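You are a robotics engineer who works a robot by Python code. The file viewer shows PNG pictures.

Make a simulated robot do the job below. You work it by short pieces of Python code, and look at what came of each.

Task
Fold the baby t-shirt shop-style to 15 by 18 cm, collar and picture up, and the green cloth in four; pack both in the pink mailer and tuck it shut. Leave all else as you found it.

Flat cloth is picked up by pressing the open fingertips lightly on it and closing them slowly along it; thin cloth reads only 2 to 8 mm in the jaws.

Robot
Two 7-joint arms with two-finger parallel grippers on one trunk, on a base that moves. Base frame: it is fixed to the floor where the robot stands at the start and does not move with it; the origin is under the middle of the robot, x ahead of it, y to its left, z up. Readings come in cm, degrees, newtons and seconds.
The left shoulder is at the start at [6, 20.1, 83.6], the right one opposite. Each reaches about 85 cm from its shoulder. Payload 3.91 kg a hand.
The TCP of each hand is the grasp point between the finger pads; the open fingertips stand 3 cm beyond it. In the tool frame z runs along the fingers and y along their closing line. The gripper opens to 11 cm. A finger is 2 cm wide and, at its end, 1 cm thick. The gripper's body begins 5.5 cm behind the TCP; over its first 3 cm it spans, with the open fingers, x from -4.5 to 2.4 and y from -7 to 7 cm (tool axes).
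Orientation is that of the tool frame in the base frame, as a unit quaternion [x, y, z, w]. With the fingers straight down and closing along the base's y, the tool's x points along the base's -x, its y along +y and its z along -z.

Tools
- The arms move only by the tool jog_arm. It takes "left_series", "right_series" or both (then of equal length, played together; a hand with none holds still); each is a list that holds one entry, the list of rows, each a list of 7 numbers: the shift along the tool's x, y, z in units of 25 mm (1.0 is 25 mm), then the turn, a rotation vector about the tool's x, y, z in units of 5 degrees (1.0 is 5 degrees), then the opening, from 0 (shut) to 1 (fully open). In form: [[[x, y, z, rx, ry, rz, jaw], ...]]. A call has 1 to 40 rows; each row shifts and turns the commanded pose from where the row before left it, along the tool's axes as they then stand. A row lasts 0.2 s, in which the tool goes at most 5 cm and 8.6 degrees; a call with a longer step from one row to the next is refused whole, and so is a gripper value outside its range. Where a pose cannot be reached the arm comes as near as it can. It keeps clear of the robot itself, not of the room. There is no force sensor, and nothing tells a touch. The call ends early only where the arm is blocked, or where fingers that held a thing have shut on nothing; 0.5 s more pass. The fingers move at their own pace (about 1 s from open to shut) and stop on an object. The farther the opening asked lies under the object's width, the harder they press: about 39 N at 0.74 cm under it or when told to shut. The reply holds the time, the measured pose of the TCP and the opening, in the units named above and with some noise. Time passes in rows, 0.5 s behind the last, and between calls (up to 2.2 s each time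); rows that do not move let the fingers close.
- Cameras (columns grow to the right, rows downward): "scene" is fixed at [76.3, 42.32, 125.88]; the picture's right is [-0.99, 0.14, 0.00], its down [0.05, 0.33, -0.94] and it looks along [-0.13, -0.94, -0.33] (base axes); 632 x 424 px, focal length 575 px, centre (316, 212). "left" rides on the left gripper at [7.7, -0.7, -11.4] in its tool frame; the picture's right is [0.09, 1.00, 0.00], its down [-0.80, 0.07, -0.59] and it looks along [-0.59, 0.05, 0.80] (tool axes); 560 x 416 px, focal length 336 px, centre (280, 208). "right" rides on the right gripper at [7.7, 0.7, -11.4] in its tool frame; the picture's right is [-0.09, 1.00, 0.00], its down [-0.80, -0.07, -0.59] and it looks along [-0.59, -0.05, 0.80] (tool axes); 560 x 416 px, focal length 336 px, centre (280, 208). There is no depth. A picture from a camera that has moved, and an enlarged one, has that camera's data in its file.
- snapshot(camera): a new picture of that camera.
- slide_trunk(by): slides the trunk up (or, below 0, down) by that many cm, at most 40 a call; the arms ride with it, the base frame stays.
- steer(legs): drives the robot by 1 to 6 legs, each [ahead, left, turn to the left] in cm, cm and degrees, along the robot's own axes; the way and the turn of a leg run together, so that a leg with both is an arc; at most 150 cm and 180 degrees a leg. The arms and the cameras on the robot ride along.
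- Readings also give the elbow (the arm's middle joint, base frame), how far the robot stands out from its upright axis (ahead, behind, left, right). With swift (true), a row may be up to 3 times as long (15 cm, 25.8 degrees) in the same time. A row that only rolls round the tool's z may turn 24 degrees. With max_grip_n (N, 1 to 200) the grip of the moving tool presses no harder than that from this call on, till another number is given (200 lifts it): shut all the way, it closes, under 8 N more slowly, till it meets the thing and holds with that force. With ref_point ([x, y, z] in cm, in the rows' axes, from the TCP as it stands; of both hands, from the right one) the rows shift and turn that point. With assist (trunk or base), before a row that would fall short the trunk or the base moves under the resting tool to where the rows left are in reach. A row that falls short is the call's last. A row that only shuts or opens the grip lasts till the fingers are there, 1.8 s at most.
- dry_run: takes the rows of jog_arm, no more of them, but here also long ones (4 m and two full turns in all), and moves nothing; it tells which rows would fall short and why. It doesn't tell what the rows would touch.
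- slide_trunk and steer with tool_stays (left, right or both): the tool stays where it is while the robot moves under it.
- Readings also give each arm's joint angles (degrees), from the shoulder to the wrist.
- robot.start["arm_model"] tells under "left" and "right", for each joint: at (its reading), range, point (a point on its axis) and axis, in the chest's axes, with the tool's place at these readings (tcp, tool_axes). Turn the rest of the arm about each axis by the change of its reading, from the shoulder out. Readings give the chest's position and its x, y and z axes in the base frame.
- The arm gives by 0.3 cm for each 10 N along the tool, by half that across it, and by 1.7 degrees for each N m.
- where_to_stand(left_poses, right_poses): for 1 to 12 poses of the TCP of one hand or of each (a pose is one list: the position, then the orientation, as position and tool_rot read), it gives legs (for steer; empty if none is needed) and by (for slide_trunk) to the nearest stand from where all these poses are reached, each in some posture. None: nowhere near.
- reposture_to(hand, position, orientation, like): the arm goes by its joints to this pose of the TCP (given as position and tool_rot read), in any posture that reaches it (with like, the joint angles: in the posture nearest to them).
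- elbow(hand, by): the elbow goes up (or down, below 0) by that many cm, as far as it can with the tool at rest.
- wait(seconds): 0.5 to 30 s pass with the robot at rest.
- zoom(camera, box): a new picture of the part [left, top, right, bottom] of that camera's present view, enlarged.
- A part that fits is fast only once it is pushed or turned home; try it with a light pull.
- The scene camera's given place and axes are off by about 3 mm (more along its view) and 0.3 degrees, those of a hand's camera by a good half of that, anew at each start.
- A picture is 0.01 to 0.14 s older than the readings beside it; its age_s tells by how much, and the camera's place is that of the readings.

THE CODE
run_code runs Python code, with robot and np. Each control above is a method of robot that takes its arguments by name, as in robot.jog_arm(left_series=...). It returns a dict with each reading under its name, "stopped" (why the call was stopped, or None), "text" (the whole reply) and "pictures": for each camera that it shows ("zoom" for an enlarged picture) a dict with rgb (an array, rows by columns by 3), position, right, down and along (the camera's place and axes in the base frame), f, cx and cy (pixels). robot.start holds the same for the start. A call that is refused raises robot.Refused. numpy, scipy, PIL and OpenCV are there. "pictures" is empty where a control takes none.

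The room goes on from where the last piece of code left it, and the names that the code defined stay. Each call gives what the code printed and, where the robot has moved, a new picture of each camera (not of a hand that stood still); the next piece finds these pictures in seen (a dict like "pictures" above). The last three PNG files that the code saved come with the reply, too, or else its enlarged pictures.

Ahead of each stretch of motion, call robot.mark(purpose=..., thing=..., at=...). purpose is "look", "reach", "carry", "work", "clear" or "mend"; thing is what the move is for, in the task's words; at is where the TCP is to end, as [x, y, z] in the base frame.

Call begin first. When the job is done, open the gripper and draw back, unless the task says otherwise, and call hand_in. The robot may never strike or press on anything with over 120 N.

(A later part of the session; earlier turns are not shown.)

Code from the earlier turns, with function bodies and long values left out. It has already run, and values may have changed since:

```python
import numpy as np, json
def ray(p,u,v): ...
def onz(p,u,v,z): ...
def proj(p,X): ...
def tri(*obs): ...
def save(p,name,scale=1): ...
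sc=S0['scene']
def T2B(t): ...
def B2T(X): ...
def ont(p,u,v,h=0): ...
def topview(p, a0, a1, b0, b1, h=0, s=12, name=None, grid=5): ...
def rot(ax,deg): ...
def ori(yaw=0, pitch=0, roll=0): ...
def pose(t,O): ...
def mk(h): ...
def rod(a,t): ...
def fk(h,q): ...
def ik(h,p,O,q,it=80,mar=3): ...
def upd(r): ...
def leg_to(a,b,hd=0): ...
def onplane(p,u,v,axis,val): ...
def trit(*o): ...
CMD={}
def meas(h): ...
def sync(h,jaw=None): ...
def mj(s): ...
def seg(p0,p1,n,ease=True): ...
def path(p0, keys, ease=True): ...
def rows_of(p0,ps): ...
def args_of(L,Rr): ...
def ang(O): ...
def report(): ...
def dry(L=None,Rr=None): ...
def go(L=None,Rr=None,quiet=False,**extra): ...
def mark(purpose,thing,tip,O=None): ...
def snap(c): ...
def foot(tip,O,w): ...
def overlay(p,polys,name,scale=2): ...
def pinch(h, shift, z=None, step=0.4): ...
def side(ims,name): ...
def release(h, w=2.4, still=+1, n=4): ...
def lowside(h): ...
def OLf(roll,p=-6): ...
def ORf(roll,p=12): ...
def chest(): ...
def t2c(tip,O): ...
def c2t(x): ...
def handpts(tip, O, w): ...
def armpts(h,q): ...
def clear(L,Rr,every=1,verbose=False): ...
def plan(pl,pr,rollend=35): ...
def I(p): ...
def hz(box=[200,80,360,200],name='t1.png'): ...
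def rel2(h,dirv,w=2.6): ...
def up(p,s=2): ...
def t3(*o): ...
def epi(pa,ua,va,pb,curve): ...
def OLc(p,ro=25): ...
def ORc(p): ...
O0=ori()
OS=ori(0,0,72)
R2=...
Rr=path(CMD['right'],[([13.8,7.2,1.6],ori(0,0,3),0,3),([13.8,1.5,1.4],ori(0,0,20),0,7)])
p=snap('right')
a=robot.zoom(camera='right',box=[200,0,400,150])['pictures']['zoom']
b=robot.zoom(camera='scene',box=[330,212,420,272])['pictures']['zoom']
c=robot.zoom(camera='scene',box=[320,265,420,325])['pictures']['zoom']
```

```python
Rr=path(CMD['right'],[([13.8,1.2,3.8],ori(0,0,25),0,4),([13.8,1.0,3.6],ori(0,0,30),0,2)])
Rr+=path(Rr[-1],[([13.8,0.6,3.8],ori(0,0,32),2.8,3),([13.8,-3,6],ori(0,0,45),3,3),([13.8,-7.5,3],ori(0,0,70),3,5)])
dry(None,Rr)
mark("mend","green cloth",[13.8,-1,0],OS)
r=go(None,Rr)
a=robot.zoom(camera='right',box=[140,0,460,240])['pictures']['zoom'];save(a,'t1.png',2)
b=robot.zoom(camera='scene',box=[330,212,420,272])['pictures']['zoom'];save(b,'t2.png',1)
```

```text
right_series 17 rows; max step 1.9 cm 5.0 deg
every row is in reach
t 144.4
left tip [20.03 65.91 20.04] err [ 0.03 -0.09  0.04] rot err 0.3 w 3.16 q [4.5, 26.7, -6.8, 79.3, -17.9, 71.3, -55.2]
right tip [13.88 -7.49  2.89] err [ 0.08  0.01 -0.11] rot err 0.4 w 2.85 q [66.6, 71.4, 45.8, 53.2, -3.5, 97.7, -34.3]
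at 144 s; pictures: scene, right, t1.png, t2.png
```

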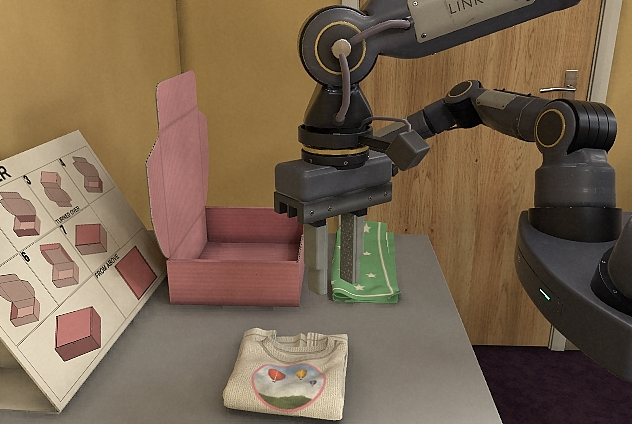

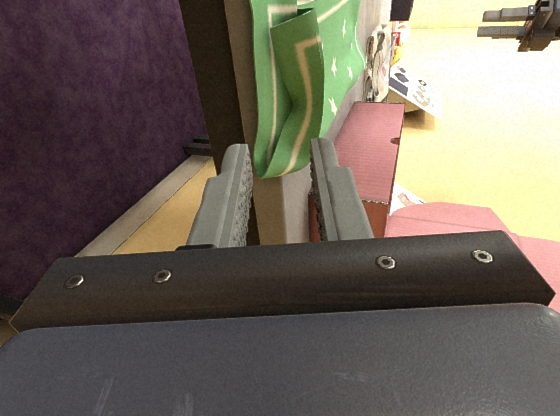

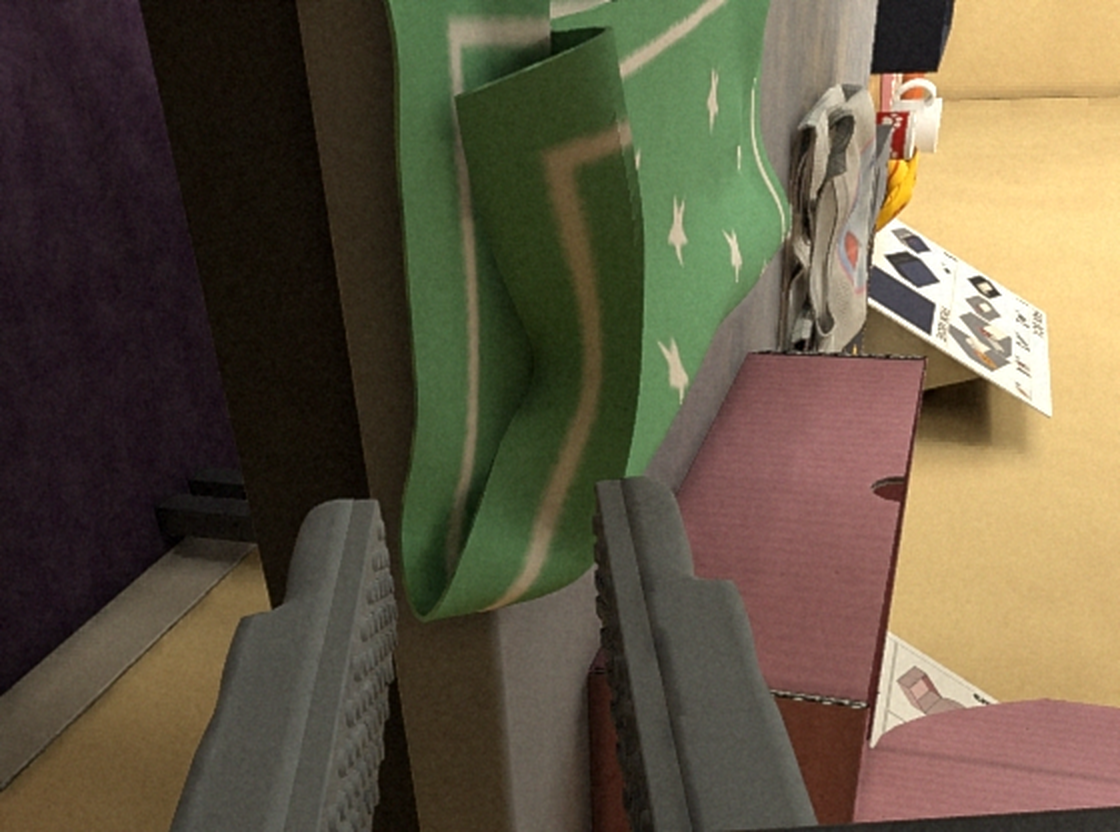

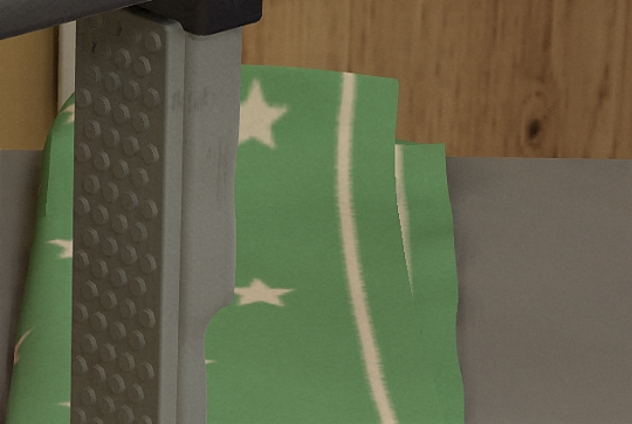

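```python
print('cam',B2T(a['position']))
print('foot',[ont(a,u/2,v/2,0.15) for u,v in((532,370),(520,300),(515,420),(457,95))])
print('arch top near edge',trit((a,610/2,30/2),(b,398,80)),'stripe',trit((a,627/2,128/2),(b,348,72)))
for aa in(8.9,9.3): print('near corner',onplane(a,457/2,95/2,0,aa))
print('stripe corner',onplane(a,553/2,158/2,0,10.6))
print('stripe along',[onplane(a,u/2,v/2,2,1.7) for u,v in((583,260),(592,350),(570,470))])
print('far corner',[onplane(a,420/2,615/2,0,aa) for aa in(19,19.5,20,20.5)])
print('lower edge',[onplane(a,u/2,v/2,1,bb) for bb in(-1.5,-2,-2.5) for u,v in((397,60),(411,350))])
print('lower stripe',[onplane(a,u/2,v/2,1,bb) for bb in(0,-0.5,-1) for u,v in((456,60),(472,350))])
print('left end',ont(c,497,279,0.1),ont(snap('scene'),398,302,0.1))
```

```text
cam [  6.15 -20.8    8.29]
foot [array([14.98,  2.41,  0.15]), array([13.36,  1.94,  0.15]), array([15.59,  1.13,  0.15]), array([ 9.23, -0.5 ,  0.15])]
arch top near edge (array([8.83, 0.47, 2.54]), [0.31, 0.31]) stripe (array([10.36,  0.66,  2.8 ]), [0.36, 0.36])
near corner [ 8.9  -2.69  1.03]
near corner [ 9.3  -0.06 -0.02]
stripe corner [10.6   1.37  1.18]
stripe along [array([12.38,  1.31,  1.7 ]), array([14.25,  1.72,  1.7 ]), array([16.04, -0.1 ,  1.7 ])]
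far corner [array([19.  , -1.47, -1.38]), array([19.5 , -0.72, -1.75]), array([20.  ,  0.03, -2.13]), array([20.5 ,  0.78, -2.51])]
lower edge [array([ 8.56, -1.5 , -0.42]), array([13.22, -1.5 , -0.8 ]), array([ 8.49, -2.  , -0.19]), array([13.04, -2.  , -0.57]), array([ 8.43, -2.5 ,  0.03]), array([12.86, -2.5 , -0.33])]
lower stripe [array([ 8.78,  0.  , -0.01]), array([13.72,  0.  , -0.21]), array([ 8.72, -0.5 ,  0.19]), array([13.54, -0.5 , -0.01]), array([ 8.66, -1.  ,  0.39]), array([13.36, -1.  ,  0.2 ])]
left end [ 9.62 33.07  0.1 ] [ 9.61 31.81  0.1 ]
at 144 s; pictures: none, as the robot has not moved
```

```python
mark("mend","green cloth",[14.5,5.4,2.2],ori(0,0,35))
OW=ori(0,0,35)
Rr=path(CMD['right'],[([14.3,-2.5,5.0],ori(0,0,48),0.6,4),([14.5,1.2,3.7],OW,0,3),([14.5,3.3,2.5],OW,0,3),([14.5,5.4,2.1],OW,0,3)])
dry(None,Rr)
r=go(None,Rr)
a=robot.zoom(camera='right',box=[120,0,440,240])['pictures']['zoom'];save(a,'t1.png',2)
b=robot.zoom(camera='scene',box=[330,212,420,272])['pictures']['zoom'];save(b,'t2.png',1)
```

```text
right_series 13 rows; max step 2.0 cm 5.5 deg
every row is in reach
t 147.7
left tip [20.02 65.95 20.03] err [ 0.02 -0.05  0.03] rot err 0.3 w 3.16 q [4.4, 26.6, -6.7, 79.3, -17.9, 71.4, -55.2]
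right tip [14.59  5.42  2.04] err [ 0.09  0.02 -0.06] rot err 0.2 w 0.0 q [53.4, 48.1, 38.9, 95.0, -18.0, 51.9, -11.7]
at 148 s; pictures: scene, right, t1.png, t2.png
```

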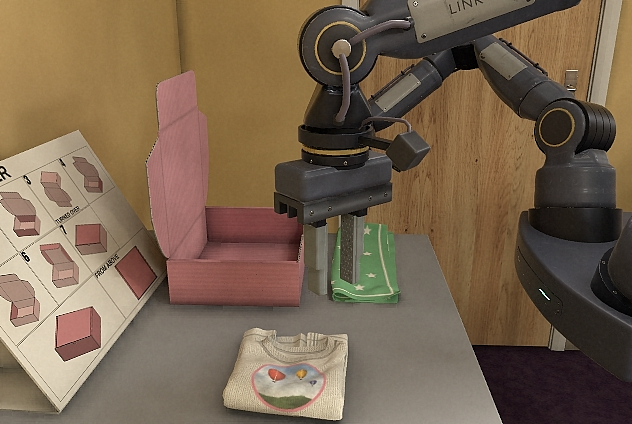

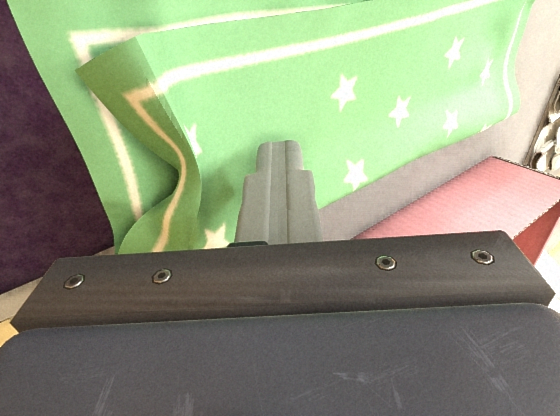

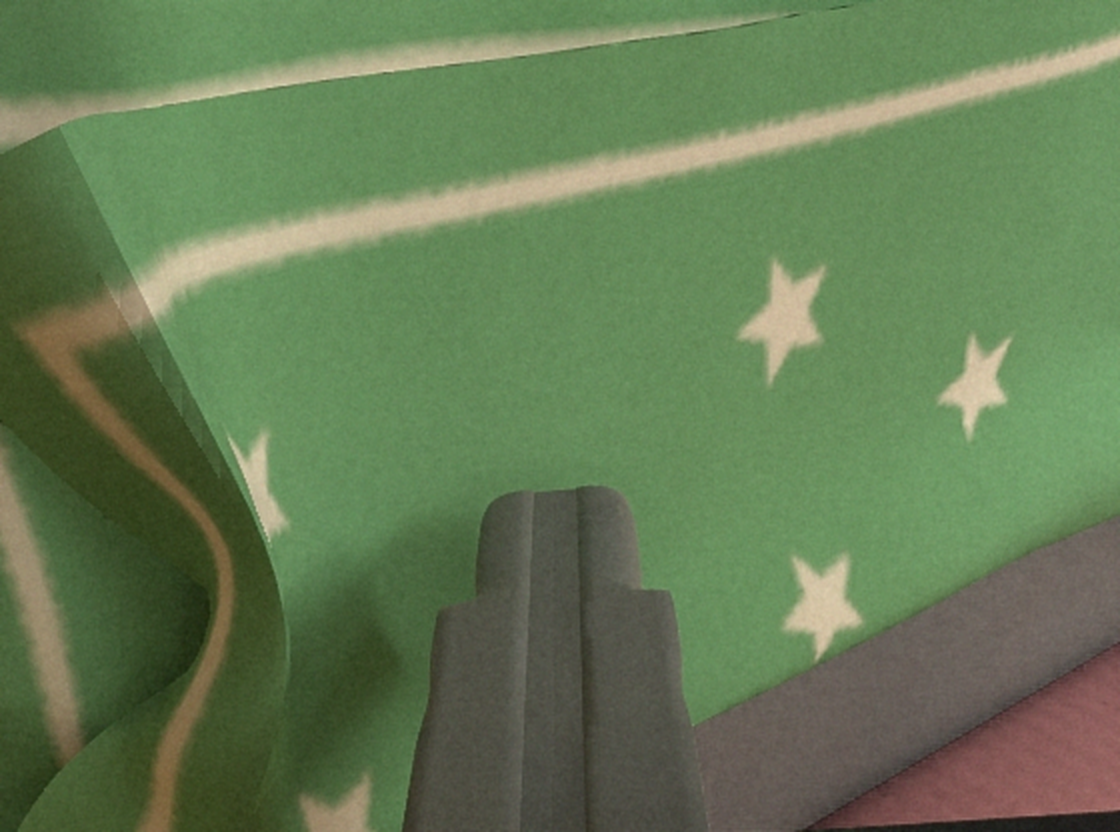

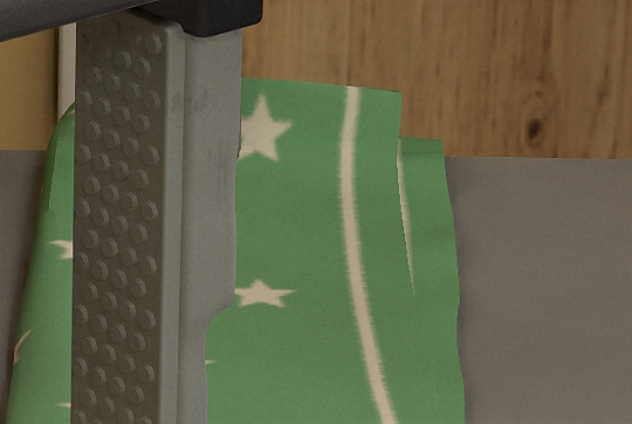

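```python
print(B2T(a['position']))
for (u,v) in((62,128),(150,300),(240,480),(287,650),(270,790)):print((u,v),[onplane(a,u/2,v/2,2,h) for h in(1.8,2.4)])
print('star',trit((a,258/2,488/2),(b,262,125)),'near crest',trit((a,62/2,128/2),(b,400,92)))
print('foot',ont(a,205/2,620/2,0.15),ont(a,110/2,520/2,0.15),ont(a,0,425/2,0.15))
p=snap('right');print('lower edge',[onplane(p,u,v,2,-0.3) for u,v in((15,10),(70,130),(110,230))],'top corner',onplane(p,76,72,0,9.0))
```

```text
[ 6.86 -2.3  14.16]
(62, 128) [array([8.42, 0.64, 1.8 ]), array([8.35, 0.5 , 2.4 ])]
(150, 300) [array([10.06,  0.98,  1.8 ]), array([9.9 , 0.82, 2.4 ])]
(240, 480) [array([12.17,  1.4 ,  1.8 ]), array([11.91,  1.22,  2.4 ])]
(287, 650) [array([14.47,  1.41,  1.8 ]), array([14.1 ,  1.23,  2.4 ])]
(270, 790) [array([16.37,  0.7 ,  1.8 ]), array([15.91,  0.56,  2.4 ])]
star (array([12.98,  1.7 ,  1.31]), [0.41, 0.41]) near crest (array([8.73, 0.52, 2.14]), [0.35, 0.35])
foot [14.58  0.93  0.15] [12.83  0.19  0.15] [11.37 -0.6   0.15]
lower edge [array([ 7.39, -2.16, -0.3 ]), array([11.29, -2.24, -0.3 ]), array([16.03, -2.56, -0.3 ])] top corner [ 9.   -1.43  2.07]
at 148 s; pictures: none, as the robot has not moved
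```

```python
mark("mend","green cloth",[13.3,1.5,0.7],O0)
Rr=path(CMD['right'],[([13.8,3.2,3.8],ori(0,0,14),3.4,4),([13.3,1.3,2.8],O0,3.4,3),([13.3,1.3,0.7],O0,3.4,3)])
Rr+=[(Rr[-1][0],O0,x) for x in(2.6,1.8,1.0,0.4,0,0)]
Rr+=path(Rr[-1],[([13.3,2.2,4.2],ori(0,0,-15),0,5)])
dry(None,Rr)
r=go(None,Rr)
a=robot.zoom(camera='right',box=[120,0,440,240])['pictures']['zoom'];save(a,'t1.png',2)
```

```text
right_series 21 rows; max step 1.1 cm 5.3 deg
every row is in reach
t 154.0
left tip [20.03 66.02 20.01] err [0.03 0.02 0.01] rot err 0.3 w 3.16 q [4.5, 26.6, -6.8, 79.4, -17.9, 71.3, -55.2]
right tip [13.29  2.12  4.14] err [-0.01 -0.08 -0.06] rot err 0.3 w 0.27 q [12.6, 35.7, 10.8, 108.7, -57.9, 50.8, 40.1]
at 154 s; pictures: scene, right, t1.png
```

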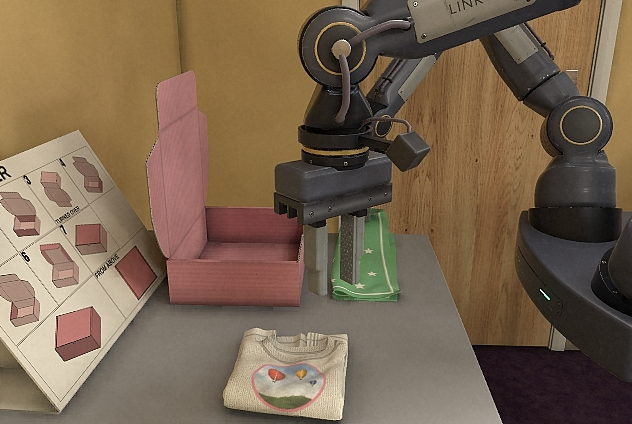

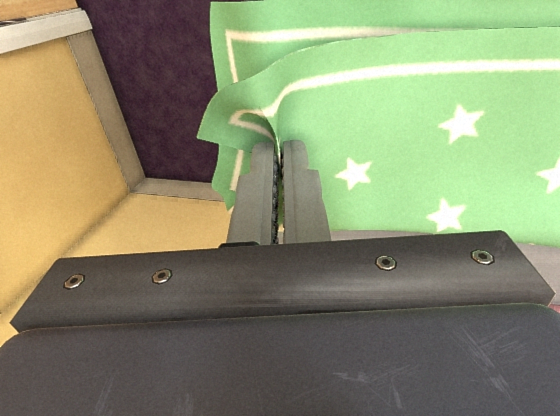

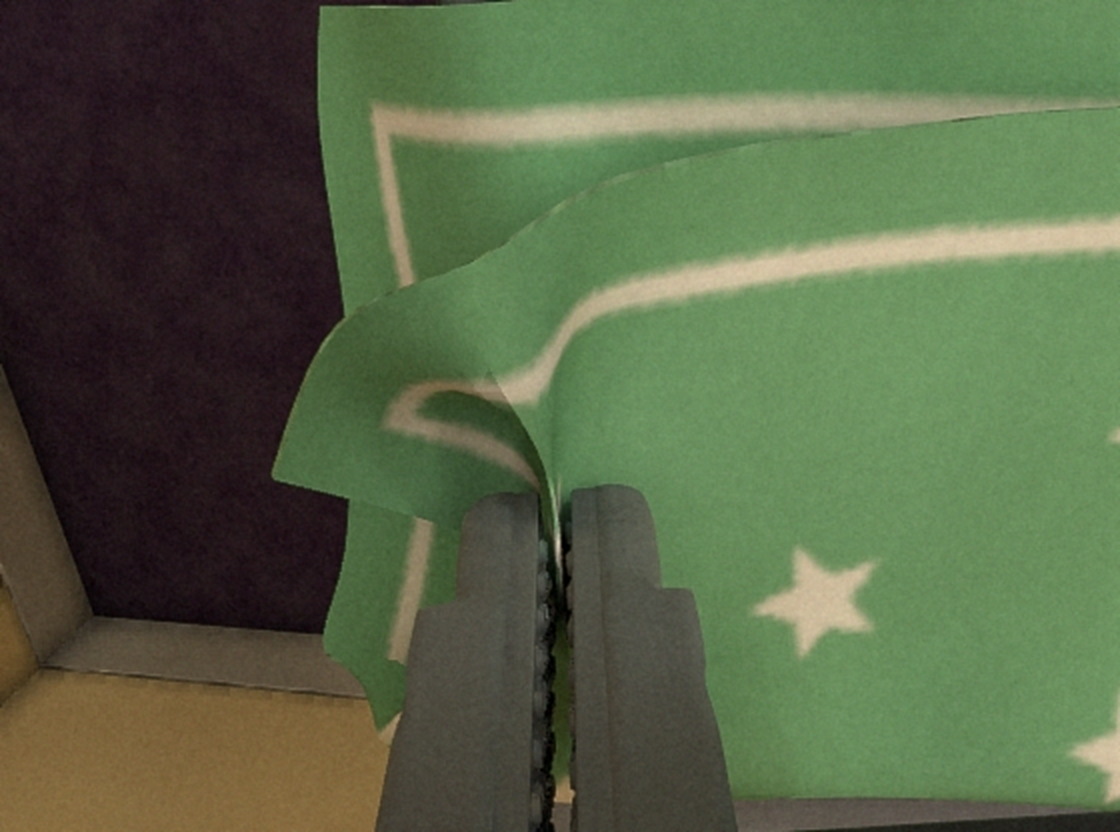

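```python
Om=ori(0,0,-12)
Rr=path(CMD['right'],[([12.9,1.9,0.75],Om,0,5)])
for w,s in((1.2,0.1),(1.9,0.45),(2.6,0.8),(3.3,1.15),(4.0,1.5),(4.0,1.85)):Rr.append((np.array([12.9,1.9-s,0.75]),ori(0,0,-12+12*s/1.85*0.7),w))
Rr+=path(Rr[-1],[([13.2,-1.0,3.2],ori(0,0,8),4,3),([13.8,-5,3.5],ori(0,0,42),3.6,5),([13.8,-6.5,1.8],OS,3.4,5)])
dry(None,Rr)
r=go(None,Rr)
a=robot.zoom(camera='right',box=[120,0,440,240])['pictures']['zoom'];save(a,'t1.png',2)
b=robot.zoom(camera='scene',box=[330,212,420,272])['pictures']['zoom'];save(b,'t2.png',1)
```

```text
right_series 24 rows; max step 1.3 cm 6.8 deg
every row is in reach
t 159.2
left tip [20.03 65.9  20.04] err [ 0.03 -0.1   0.04] rot err 0.3 w 3.16 q [4.4, 26.6, -6.7, 79.2, -17.9, 71.5, -55.2]
right tip [13.82 -6.57  1.73] err [ 0.02 -0.07 -0.07] rot err 0.4 w 3.39 q [65.8, 72.5, 43.1, 53.3, -0.8, 97.4, -35.8]
at 159 s; pictures: scene, right, t1.png, t2.png
```

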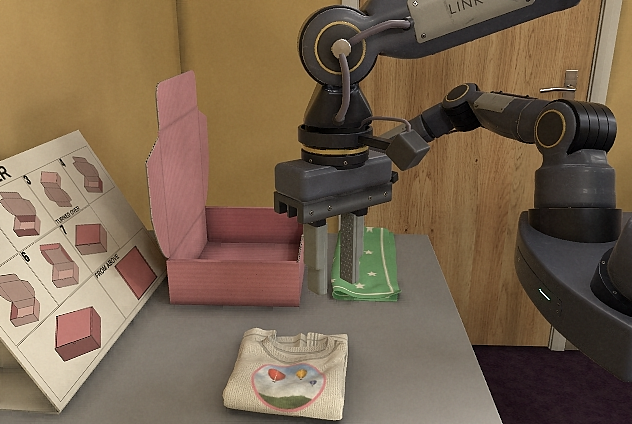

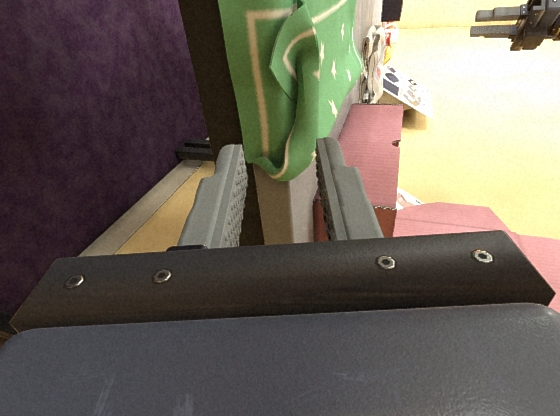

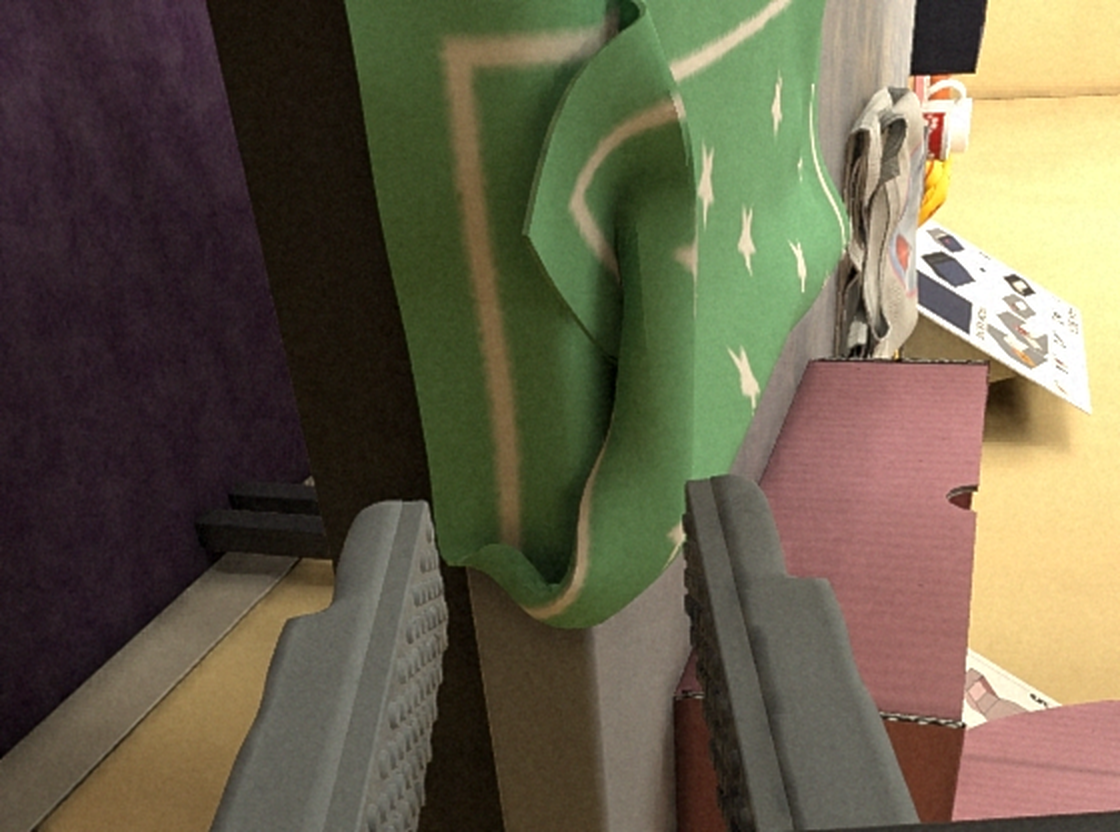

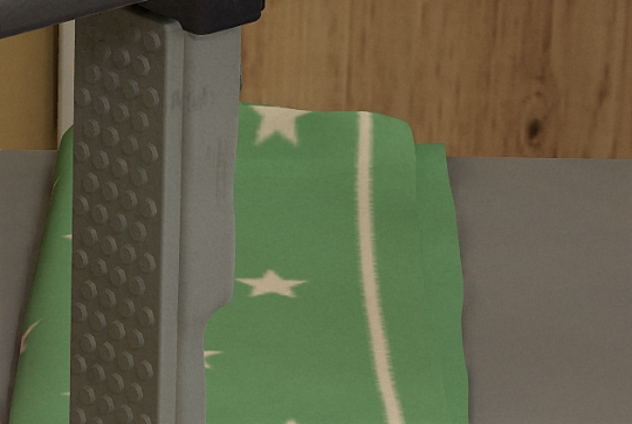

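```python
A1=a;p1=snap('right')
print(B2T(a['position']))
for n,(u,v) in dict(corner=(527,235),stripe=(572,208),nearedge=(570,85),nearcrest=(637,3),edgein=(615,360),nose=(590,500),lowedge=(392,250),lowstripe=(478,250),lowstripecorner=(447,40),farc=(443,563)).items():
    print(n,[onplane(a,u/2,v/2,1,bb) for bb in(0.5,-0.5,-1.5,-2.5,-3.5)])
print('near crest',trit((a,637/2,3/2),(b,408,120)),'stripe crest',trit((a,680/2,100/2),(b,365,112)))
c=robot.zoom(camera='scene',box=[320,265,420,325])['pictures']['zoom']
a2=robot.zoom(camera='right',box=[200,0,360,120])['pictures']['zoom']
```

```text
[  6.09 -20.04   6.71]
corner [array([11.38,  0.5 , -0.95]), array([11.13, -0.5 , -0.58]), array([10.87, -1.5 , -0.21]), array([10.61, -2.5 ,  0.17]), array([10.35, -3.5 ,  0.54])]
stripe [array([10.94,  0.5 , -0.07]), array([10.71, -0.5 ,  0.26]), array([10.47, -1.5 ,  0.59]), array([10.23, -2.5 ,  0.92]), array([10.  , -3.5 ,  1.25])]
nearedge [array([9.04, 0.5 , 0.06]), array([ 8.9 , -0.5 ,  0.39]), array([ 8.75, -1.5 ,  0.71]), array([ 8.61, -2.5 ,  1.03]), array([ 8.47, -3.5 ,  1.36])]
nearcrest [array([7.96, 0.5 , 1.26]), array([ 7.87, -0.5 ,  1.52]), array([ 7.78, -1.5 ,  1.79]), array([ 7.69, -2.5 ,  2.05]), array([ 7.59, -3.5 ,  2.32])]
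edgein [array([13.62,  0.5 ,  0.54]), array([13.25, -0.5 ,  0.84]), array([12.89, -1.5 ,  1.14]), array([12.52, -2.5 ,  1.44]), array([12.16, -3.5 ,  1.74])]
nose [array([16.52,  0.5 , -0.17]), array([16.01, -0.5 ,  0.16]), array([15.51, -1.5 ,  0.5 ]), array([15.  , -2.5 ,  0.83]), array([14.49, -3.5 ,  1.17])]
lowedge [array([11.62,  0.5 , -3.66]), array([11.35, -0.5 , -3.16]), array([11.08, -1.5 , -2.65]), array([10.81, -2.5 , -2.15]), array([10.54, -3.5 , -1.64])]
lowstripe [array([11.63,  0.5 , -1.93]), array([11.36, -0.5 , -1.51]), array([11.09, -1.5 , -1.09]), array([10.82, -2.5 , -0.67]), array([10.55, -3.5 , -0.25])]
lowstripecorner [array([ 8.29,  0.5 , -2.01]), array([ 8.18, -0.5 , -1.59]), array([ 8.07, -1.5 , -1.16]), array([ 7.97, -2.5 , -0.74]), array([ 7.86, -3.5 , -0.31])]
farc [array([18.26,  0.5 , -3.7 ]), array([17.67, -0.5 , -3.19]), array([17.08, -1.5 , -2.68]), array([16.48, -2.5 , -2.18]), array([15.89, -3.5 , -1.67])]
near crest (array([8.37, 0.5 , 1.24]), [0.41, 0.41]) stripe crest (array([9.83, 1.3 , 1.75]), [0.36, 0.36])
at 159 s; pictures: 277_zoom.png, 278_zoom.png
```

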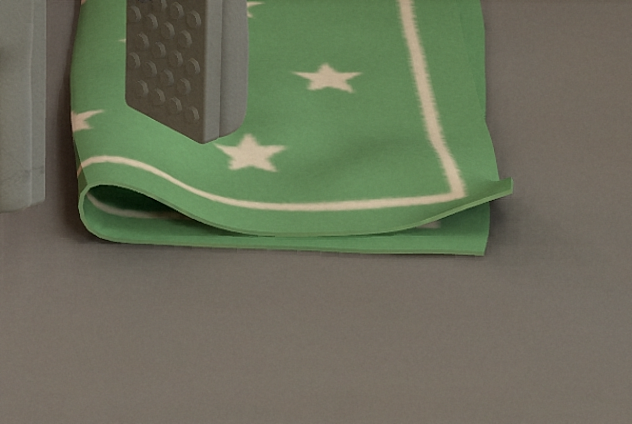

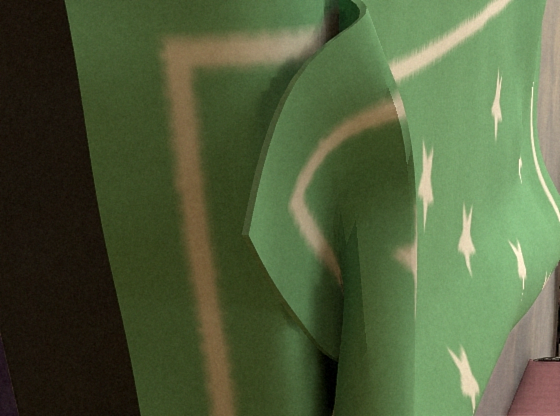

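```python
OT=ori(0,0,80)
mark("mend","green cloth",[10.6,-0.9,0.4],OT)
Rr=path(CMD['right'],[([10.7,-4.6,1.0],OT,2.4,4),([10.6,-1.0,0.6],OT,2.4,5)])
dry(None,Rr)
r=go(None,Rr)
a=robot.zoom(camera='right',box=[170,50,390,215])['pictures']['zoom'];save(a,'t1.png',2)
```

```text
right_series 9 rows; max step 1.3 cm 2.0 deg
every row is in reach
t 161.3
left tip [20.03 65.92 20.04] err [ 0.03 -0.08  0.04] rot err 0.3 w 3.16 q [4.4, 26.6, -6.7, 79.2, -17.9, 71.5, -55.2]
right tip [10.59 -1.11  0.56] err [-0.01 -0.11 -0.04] rot err 0.2 w 2.38 q [70.7, 74.0, 43.3, 66.9, 2.0, 90.7, -38.6]
at 161 s; pictures: scene, right, t1.png
```

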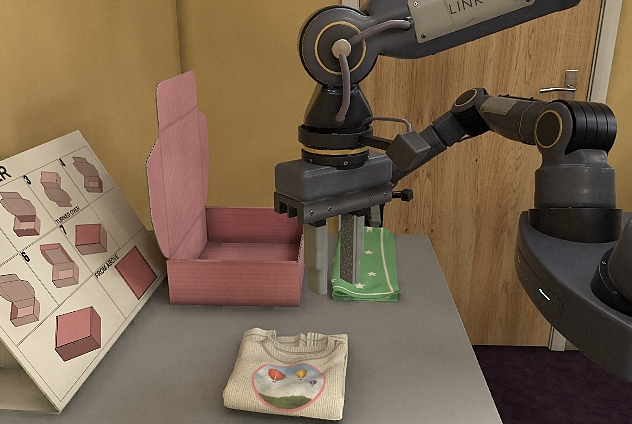

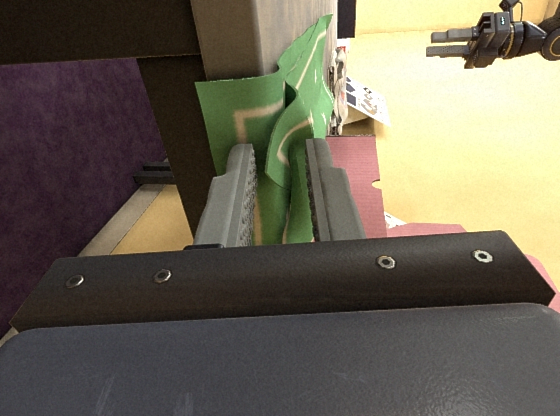

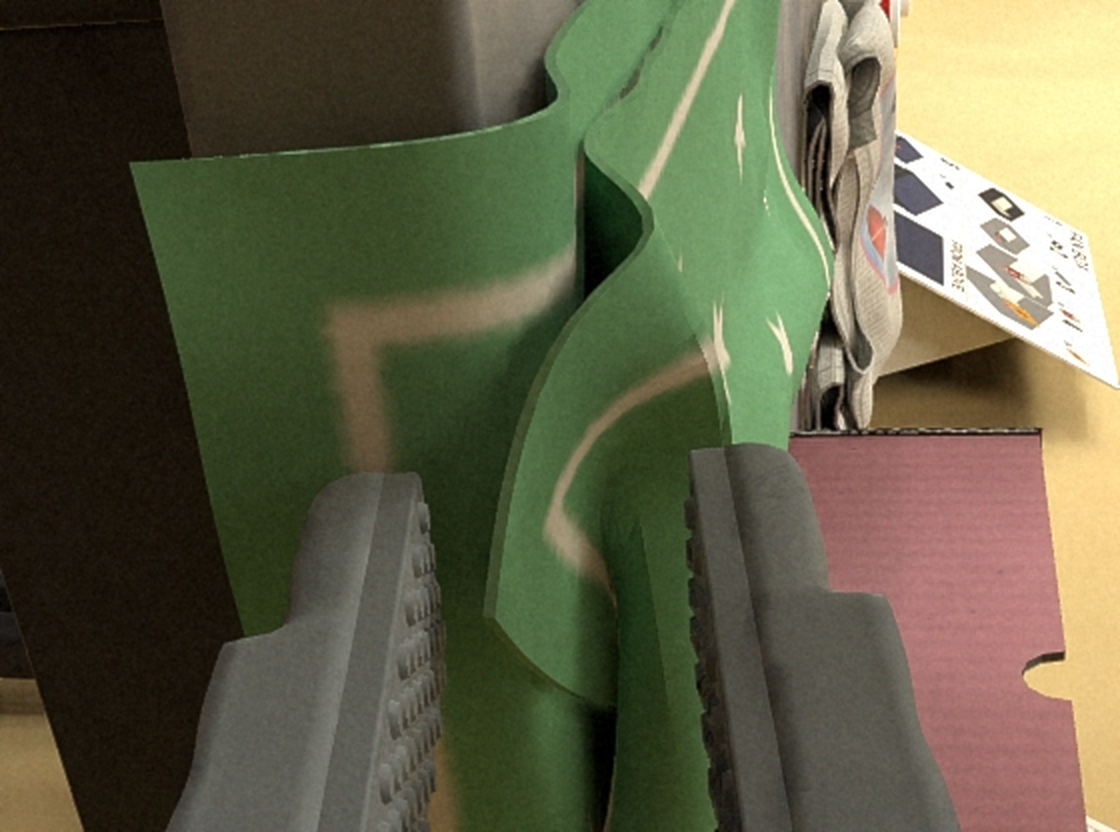

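```python
print('corner',t3((A1,527,235),(a,490,615)),'stripe',t3((A1,572,208),(a,548,520)))
g=np.array([10.5,-0.85,0.35])
Rr=[(g+[0,-0.1,0.15],OT,1.7),(g,OT,1.1),(g,OT,0.5),(g,OT,0),(g,OT,0)]
OU=rot([0,0,1],-22)@ori(0,0,72)
Rr+=path(Rr[-1],[([9.9,-1.3,2.2],rot([0,0,1],-12)@ori(0,0,75),0,3),([9.6,-1.6,3.8],OU,0,3)])
dry(None,Rr)
r=go(None,Rr)
a=robot.zoom(camera='right',box=[130,20,430,245])['pictures']['zoom'];save(a,'t1.png',2)
b=robot.zoom(camera='scene',box=[330,205,420,265])['pictures']['zoom'];save(b,'t2.png',1)
```

```text
corner (array([10.75, -1.97, -0.03]), [0.0, 0.0]) stripe (array([10.81, -0.  ,  0.13]), [0.03, 0.03])
right_series 11 rows; max step 1.0 cm 4.3 deg
every row is in reach
t 164.0
left tip [20.02 65.93 20.04] err [ 0.02 -0.07  0.04] rot err 0.3 w 3.16 q [4.4, 26.6, -6.7, 79.0, -17.9, 71.8, -55.2]
right tip [ 9.64 -1.69  3.75] err [ 0.04 -0.09 -0.05] rot err 0.2 w 0.2 q [86.3, 60.3, 48.5, 92.6, 9.2, 63.0, -36.6]
at 164 s; pictures: scene, right, t1.png, t2.png
```

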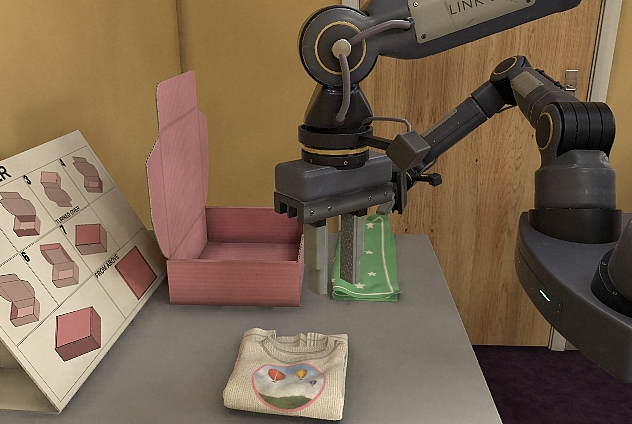

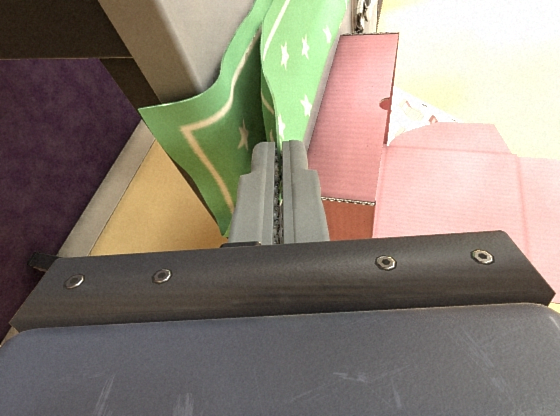

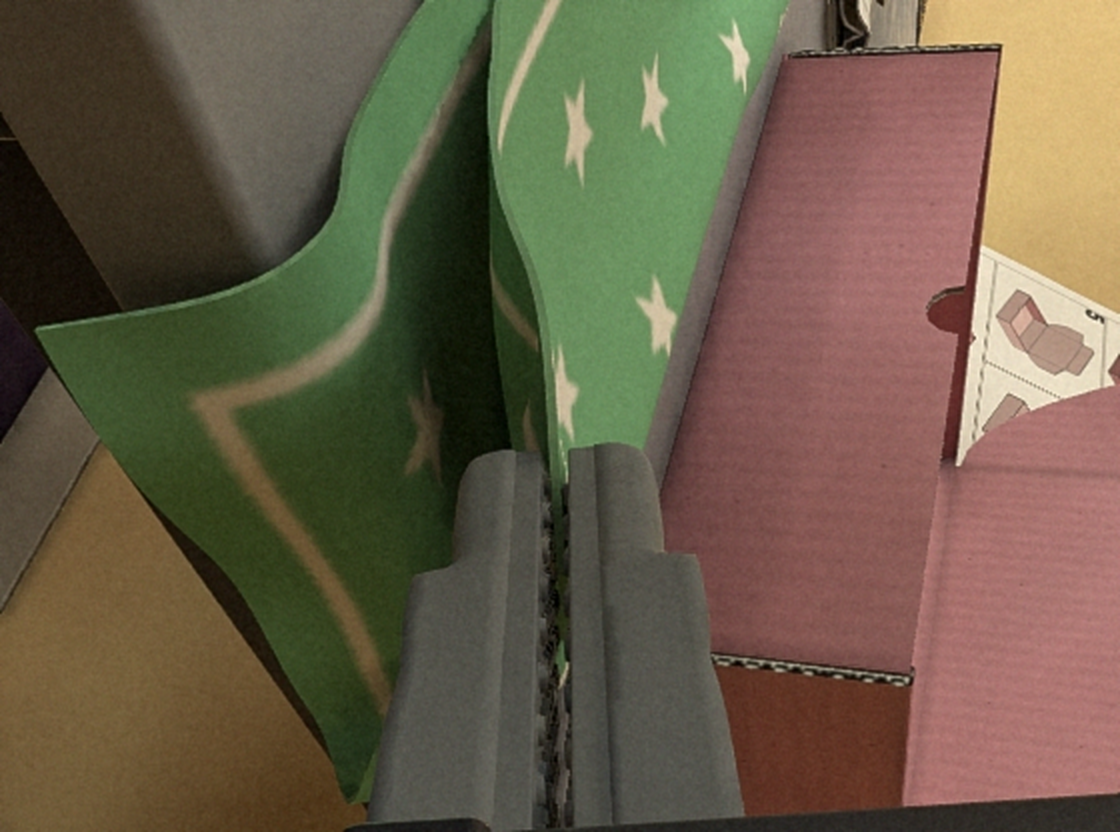

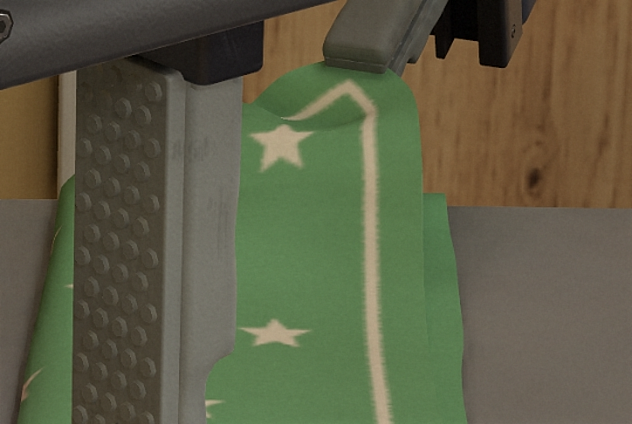

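```python
OU=rot([0,0,1],-30)@ori(0,0,72)
r=go(None,path(CMD['right'],[([9.0,-3.0,4.2],OU,0,4)]))
a=robot.zoom(camera='right',box=[130,20,430,245])['pictures']['zoom'];save(a,'t1.png',1)
b=robot.zoom(camera='scene',box=[320,200,420,310])['pictures']['zoom'];save(b,'t2.png',2)
```

```text
t 165.3
left tip [20.02 65.92 20.04] err [ 0.02 -0.08  0.04] rot err 0.3 w 3.16 q [4.4, 26.6, -6.7, 79.0, -17.9, 71.8, -55.2]
right tip [ 9.03 -3.12  4.11] err [ 0.03 -0.12 -0.09] rot err 0.3 w 0.2 q [92.2, 59.0, 50.1, 97.1, 12.9, 57.5, -38.1]
at 166 s; pictures: scene, right, t1.png, t2.png
```

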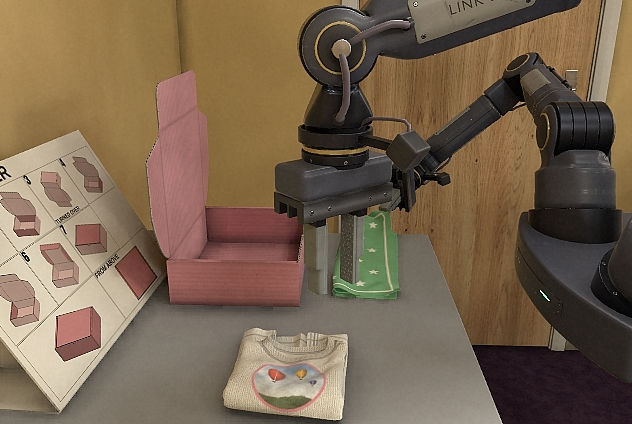

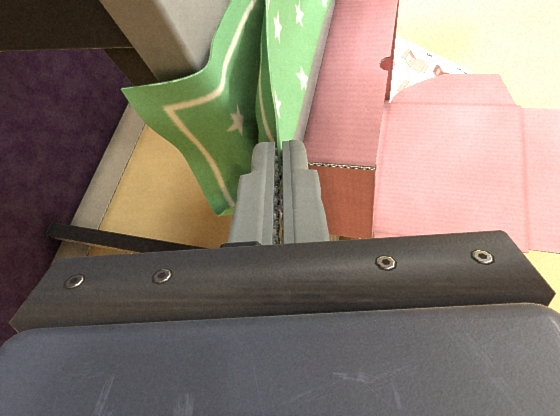

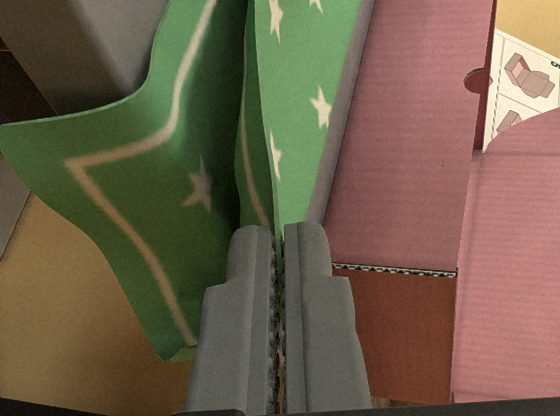

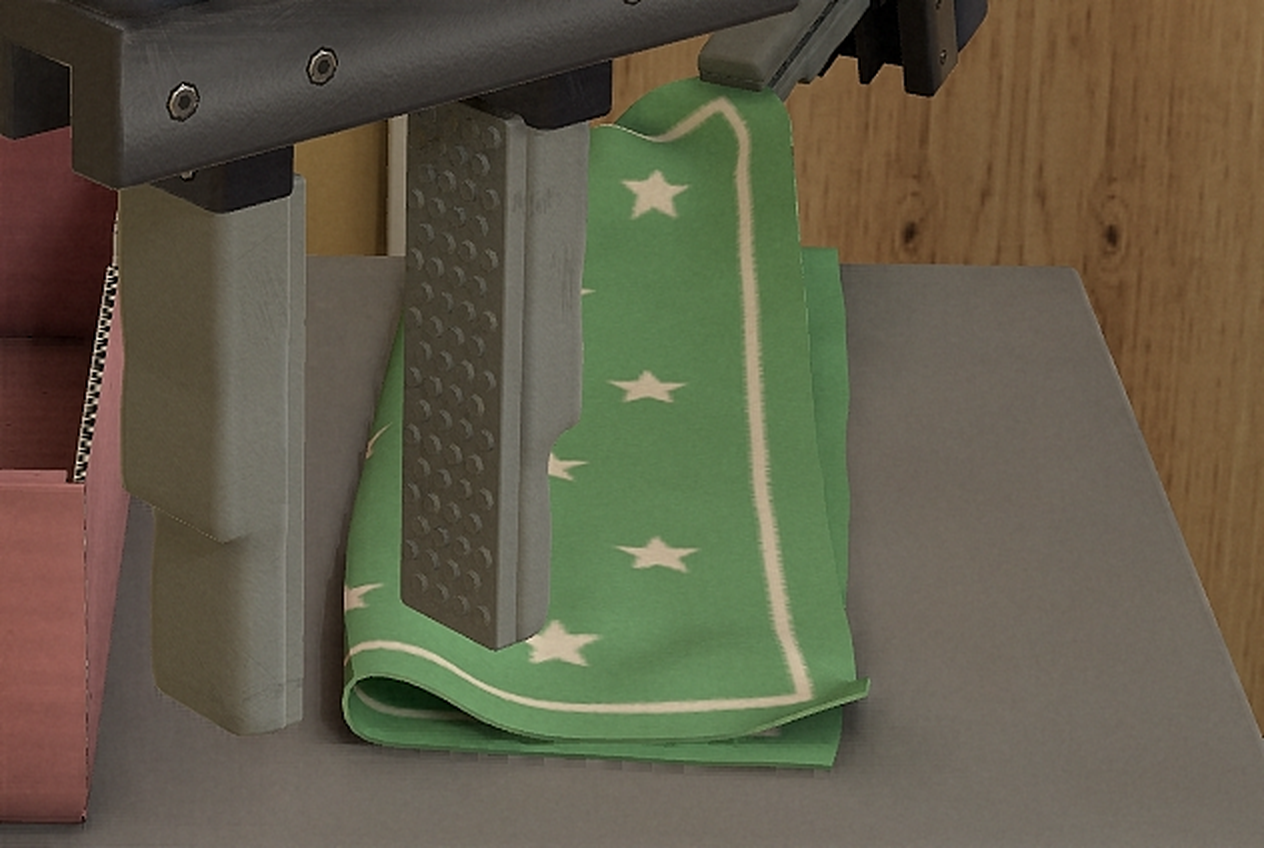

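```python
OV=rot([0,0,1],-25)@ori(0,0,84)
Rr=path(CMD['right'],[([8.9,-3.7,0.0],OV,0,5)])
Rr+=[(np.array([8.9,-3.8,0.2]),OV,1.2),(np.array([8.8,-4.1,0.3]),OV,1.8)]
Rr+=path(Rr[-1],[([8.5,-7,0.2],OV,2.4,3),([13.3,-9,-1.2],ori(0,0,88),5.5,6)])
dry(None,Rr)
r=go(None,Rr)
a=robot.zoom(camera='right',box=[130,0,430,225])['pictures']['zoom'];save(a,'t1.png',2)
b=robot.zoom(camera='scene',box=[320,200,420,310])['pictures']['zoom'];save(b,'t2.png',1)
```

```text
right_series 16 rows; max step 1.5 cm 4.2 deg
right hand would fall short: row 16 (row 16: joint 6 at its end (1 is at the shoulder); short by 0.4 cm and 3.0 degrees; the last pose is in reach with the trunk moved by -10.0 cm; with assist the robot looks for a place from which the rows are in reach)
t 169.4
left tip [20.02 65.92 20.03] err [ 0.02 -0.08  0.03] rot err 0.3 w 3.16 q [4.4, 26.6, -6.7, 79.3, -17.9, 71.5, -55.2]
right tip [13.14 -9.03 -1.24] err [-0.16 -0.03 -0.04] rot err 2.8 w 5.5 q [65.1, 88.8, 49.3, 30.7, 0.4, 115.0, -35.4]
at 169 s; pictures: scene, right, t1.png, t2.png
```

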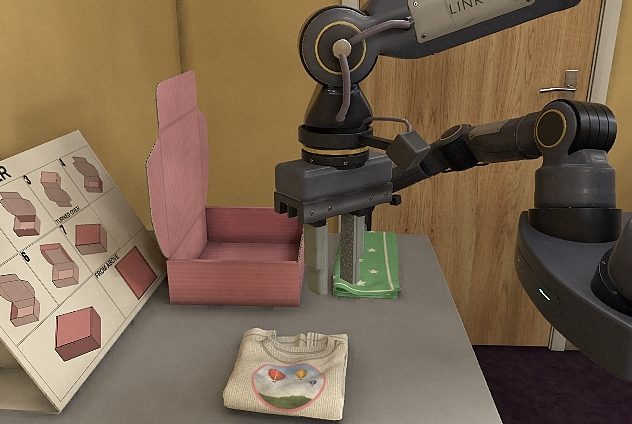

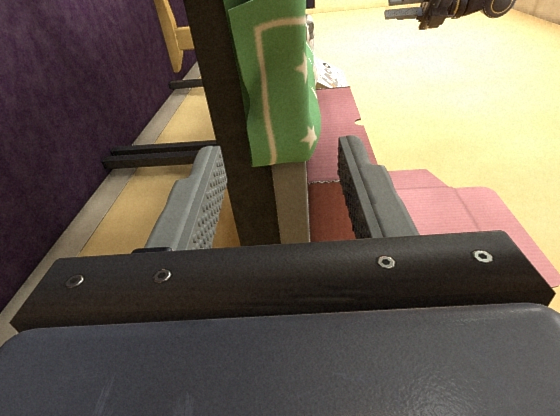

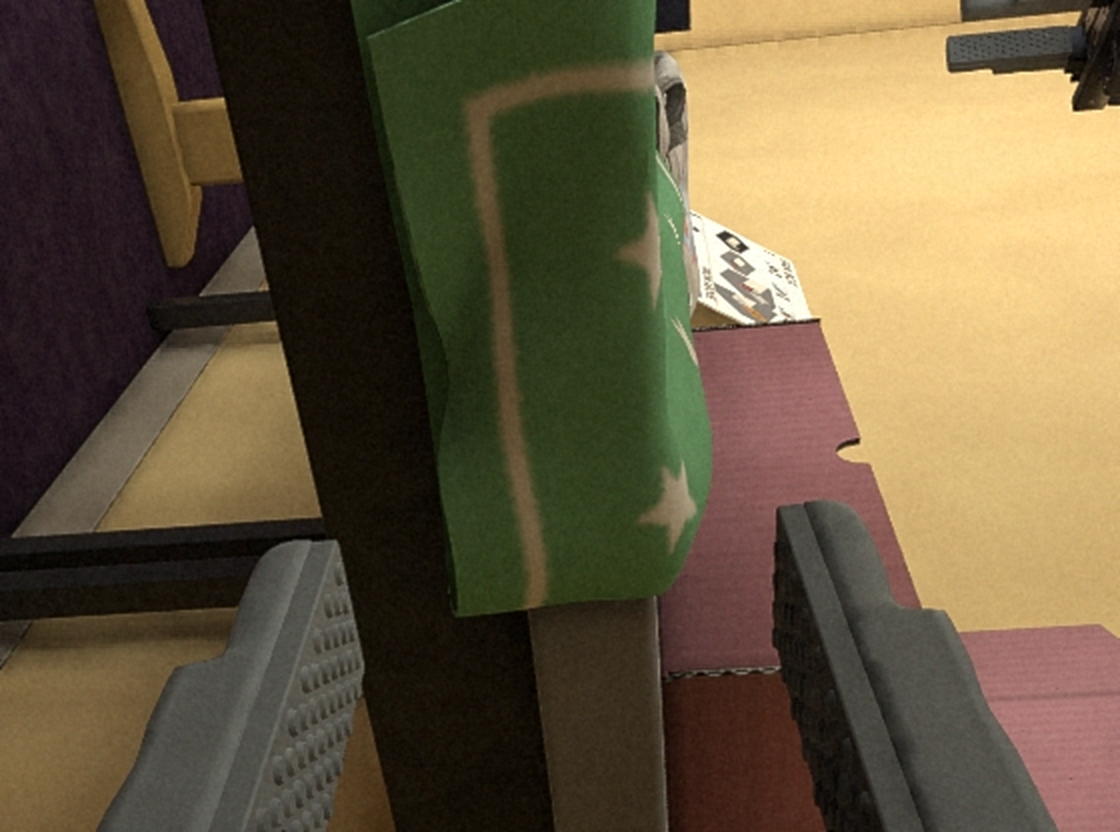

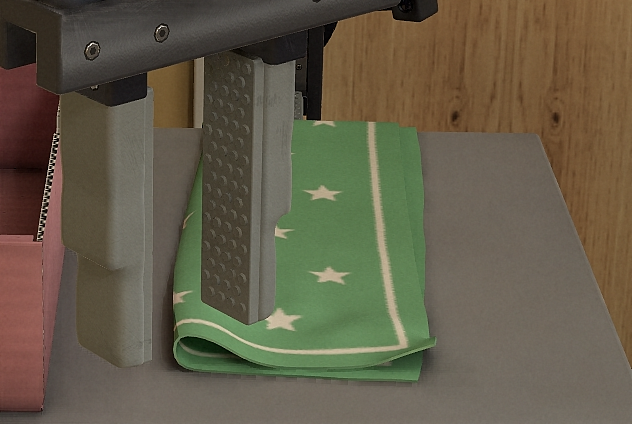

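```python
sync('right');A2=a
print(B2T(a['position']))
for n,(u,v) in dict(corner=(368,38),stripec=(472,103),edge=(432,330),lowedge=(418,330),stripe=(500,330),star=(645,255),farc=(456,615),tbl_top=(660,650),tbl_bot=(537,650),apron_bot=(358,650)).items():
    print(n,[onplane(a,u/2,v/2,1,bb) for bb in(1.5,-0.1,-1,-2,-3)])
print('star',trit((a,645/2,255/2),(b,325,122)))
OS=ori(0,0,84)
Rr=path(CMD['right'],[([13.5,-5.5,-1.9],OS,6.2,3),([13.5,-0.4,-1.9],OS,6.2,5)])
dry(None,Rr);clear(None,Rr,every=10)
```

```text
[  4.73 -22.96  -0.01]
corner [array([ 8.18,  1.5 , -4.54]), array([ 7.96, -0.1 , -4.25]), array([ 7.83, -1.  , -4.08]), array([ 7.69, -2.  , -3.9 ]), array([ 7.55, -3.  , -3.71])]
stripec [array([ 9.34,  1.5 , -2.89]), array([ 9.04, -0.1 , -2.7 ]), array([ 8.87, -1.  , -2.59]), array([ 8.68, -2.  , -2.48]), array([ 8.49, -3.  , -2.36])]
edge [array([13.28,  1.5 , -4.25]), array([12.73, -0.1 , -3.97]), array([12.41, -1.  , -3.82]), array([12.06, -2.  , -3.64]), array([11.71, -3.  , -3.47])]
lowedge [array([13.26,  1.5 , -4.53]), array([12.7 , -0.1 , -4.23]), array([12.39, -1.  , -4.07]), array([12.04, -2.  , -3.88]), array([11.69, -3.  , -3.7 ])]
stripe [array([13.4,  1.5, -2.9]), array([12.83, -0.1 , -2.71]), array([12.51, -1.  , -2.6 ]), array([12.16, -2.  , -2.49]), array([11.8 , -3.  , -2.37])]
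star [array([12.2 ,  1.5 ,  0.03]), array([11.71, -0.1 ,  0.03]), array([11.44, -1.  ,  0.03]), array([11.13, -2.  ,  0.03]), array([10.83, -3.  ,  0.03])]
farc [array([19.91,  1.5 , -4.76]), array([18.92, -0.1 , -4.45]), array([18.36, -1.  , -4.27]), array([17.74, -2.  , -4.08]), array([17.12, -3.  , -3.88])]
tbl_top [array([21.22,  1.5 , -0.08]), array([20.15, -0.1 , -0.07]), array([19.54, -1.  , -0.07]), array([18.86, -2.  , -0.07]), array([18.19, -3.  , -0.07])]
tbl_bot [array([21.02,  1.5 , -2.98]), array([19.95, -0.1 , -2.78]), array([19.35, -1.  , -2.67]), array([18.69, -2.  , -2.55]), array([18.02, -3.  , -2.43])]
apron_bot [array([20.71,  1.5 , -7.24]), array([19.67, -0.1 , -6.77]), array([19.08, -1.  , -6.5 ]), array([18.43, -2.  , -6.21]), array([17.77, -3.  , -5.91])]
star (array([11.93, -0.15,  0.16]), [0.26, 0.26])
right_series 8 rows; max step 1.5 cm 1.5 deg
every row is in reach
arm gap [28.7] q [  5.  27.  -7.  79. -18.  71. -55.] [ 67.  84.  48.  55.  -1.  96. -36.]
at 169 s; pictures: scene
```

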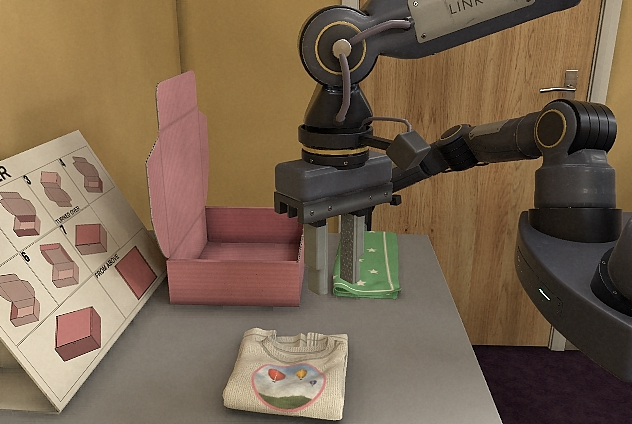

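```python
OS=ori(0,0,84);upv=OS[:,1] if OS[2,1]>0 else -OS[:,1]
def cen(b,z,w): return np.array([13.6,b,z])+upv*w/2
W=5.8
mark("reach","green cloth",cen(-2.6,-0.3,0),OS)
Rr=path(CMD['right'],[(cen(-5.8,-4.9,W),OS,W,3),(cen(-0.55,-4.9,W),OS,W,5)])
r=go(None,Rr)
a=robot.zoom(camera='right',box=[130,20,430,245])['pictures']['zoom']
print('edge',[onplane(a,u,v,0,13.6) for u,v in()], 'stripe corner?')
save(a,'t1.png',2)
```

```text
t 171.2
left tip [20.03 65.93 20.03] err [ 0.03 -0.07  0.03] rot err 0.3 w 3.16 q [4.4, 26.6, -6.7, 79.2, -17.9, 71.5, -55.2]
right tip [13.61 -0.15 -1.96] err [0.01 0.09 0.05] rot err 0.3 w 5.77 q [67.1, 83.6, 47.7, 55.6, -1.0, 95.2, -36.5]
edge [] stripe corner?
at 171 s; pictures: scene, right, t1.png
```

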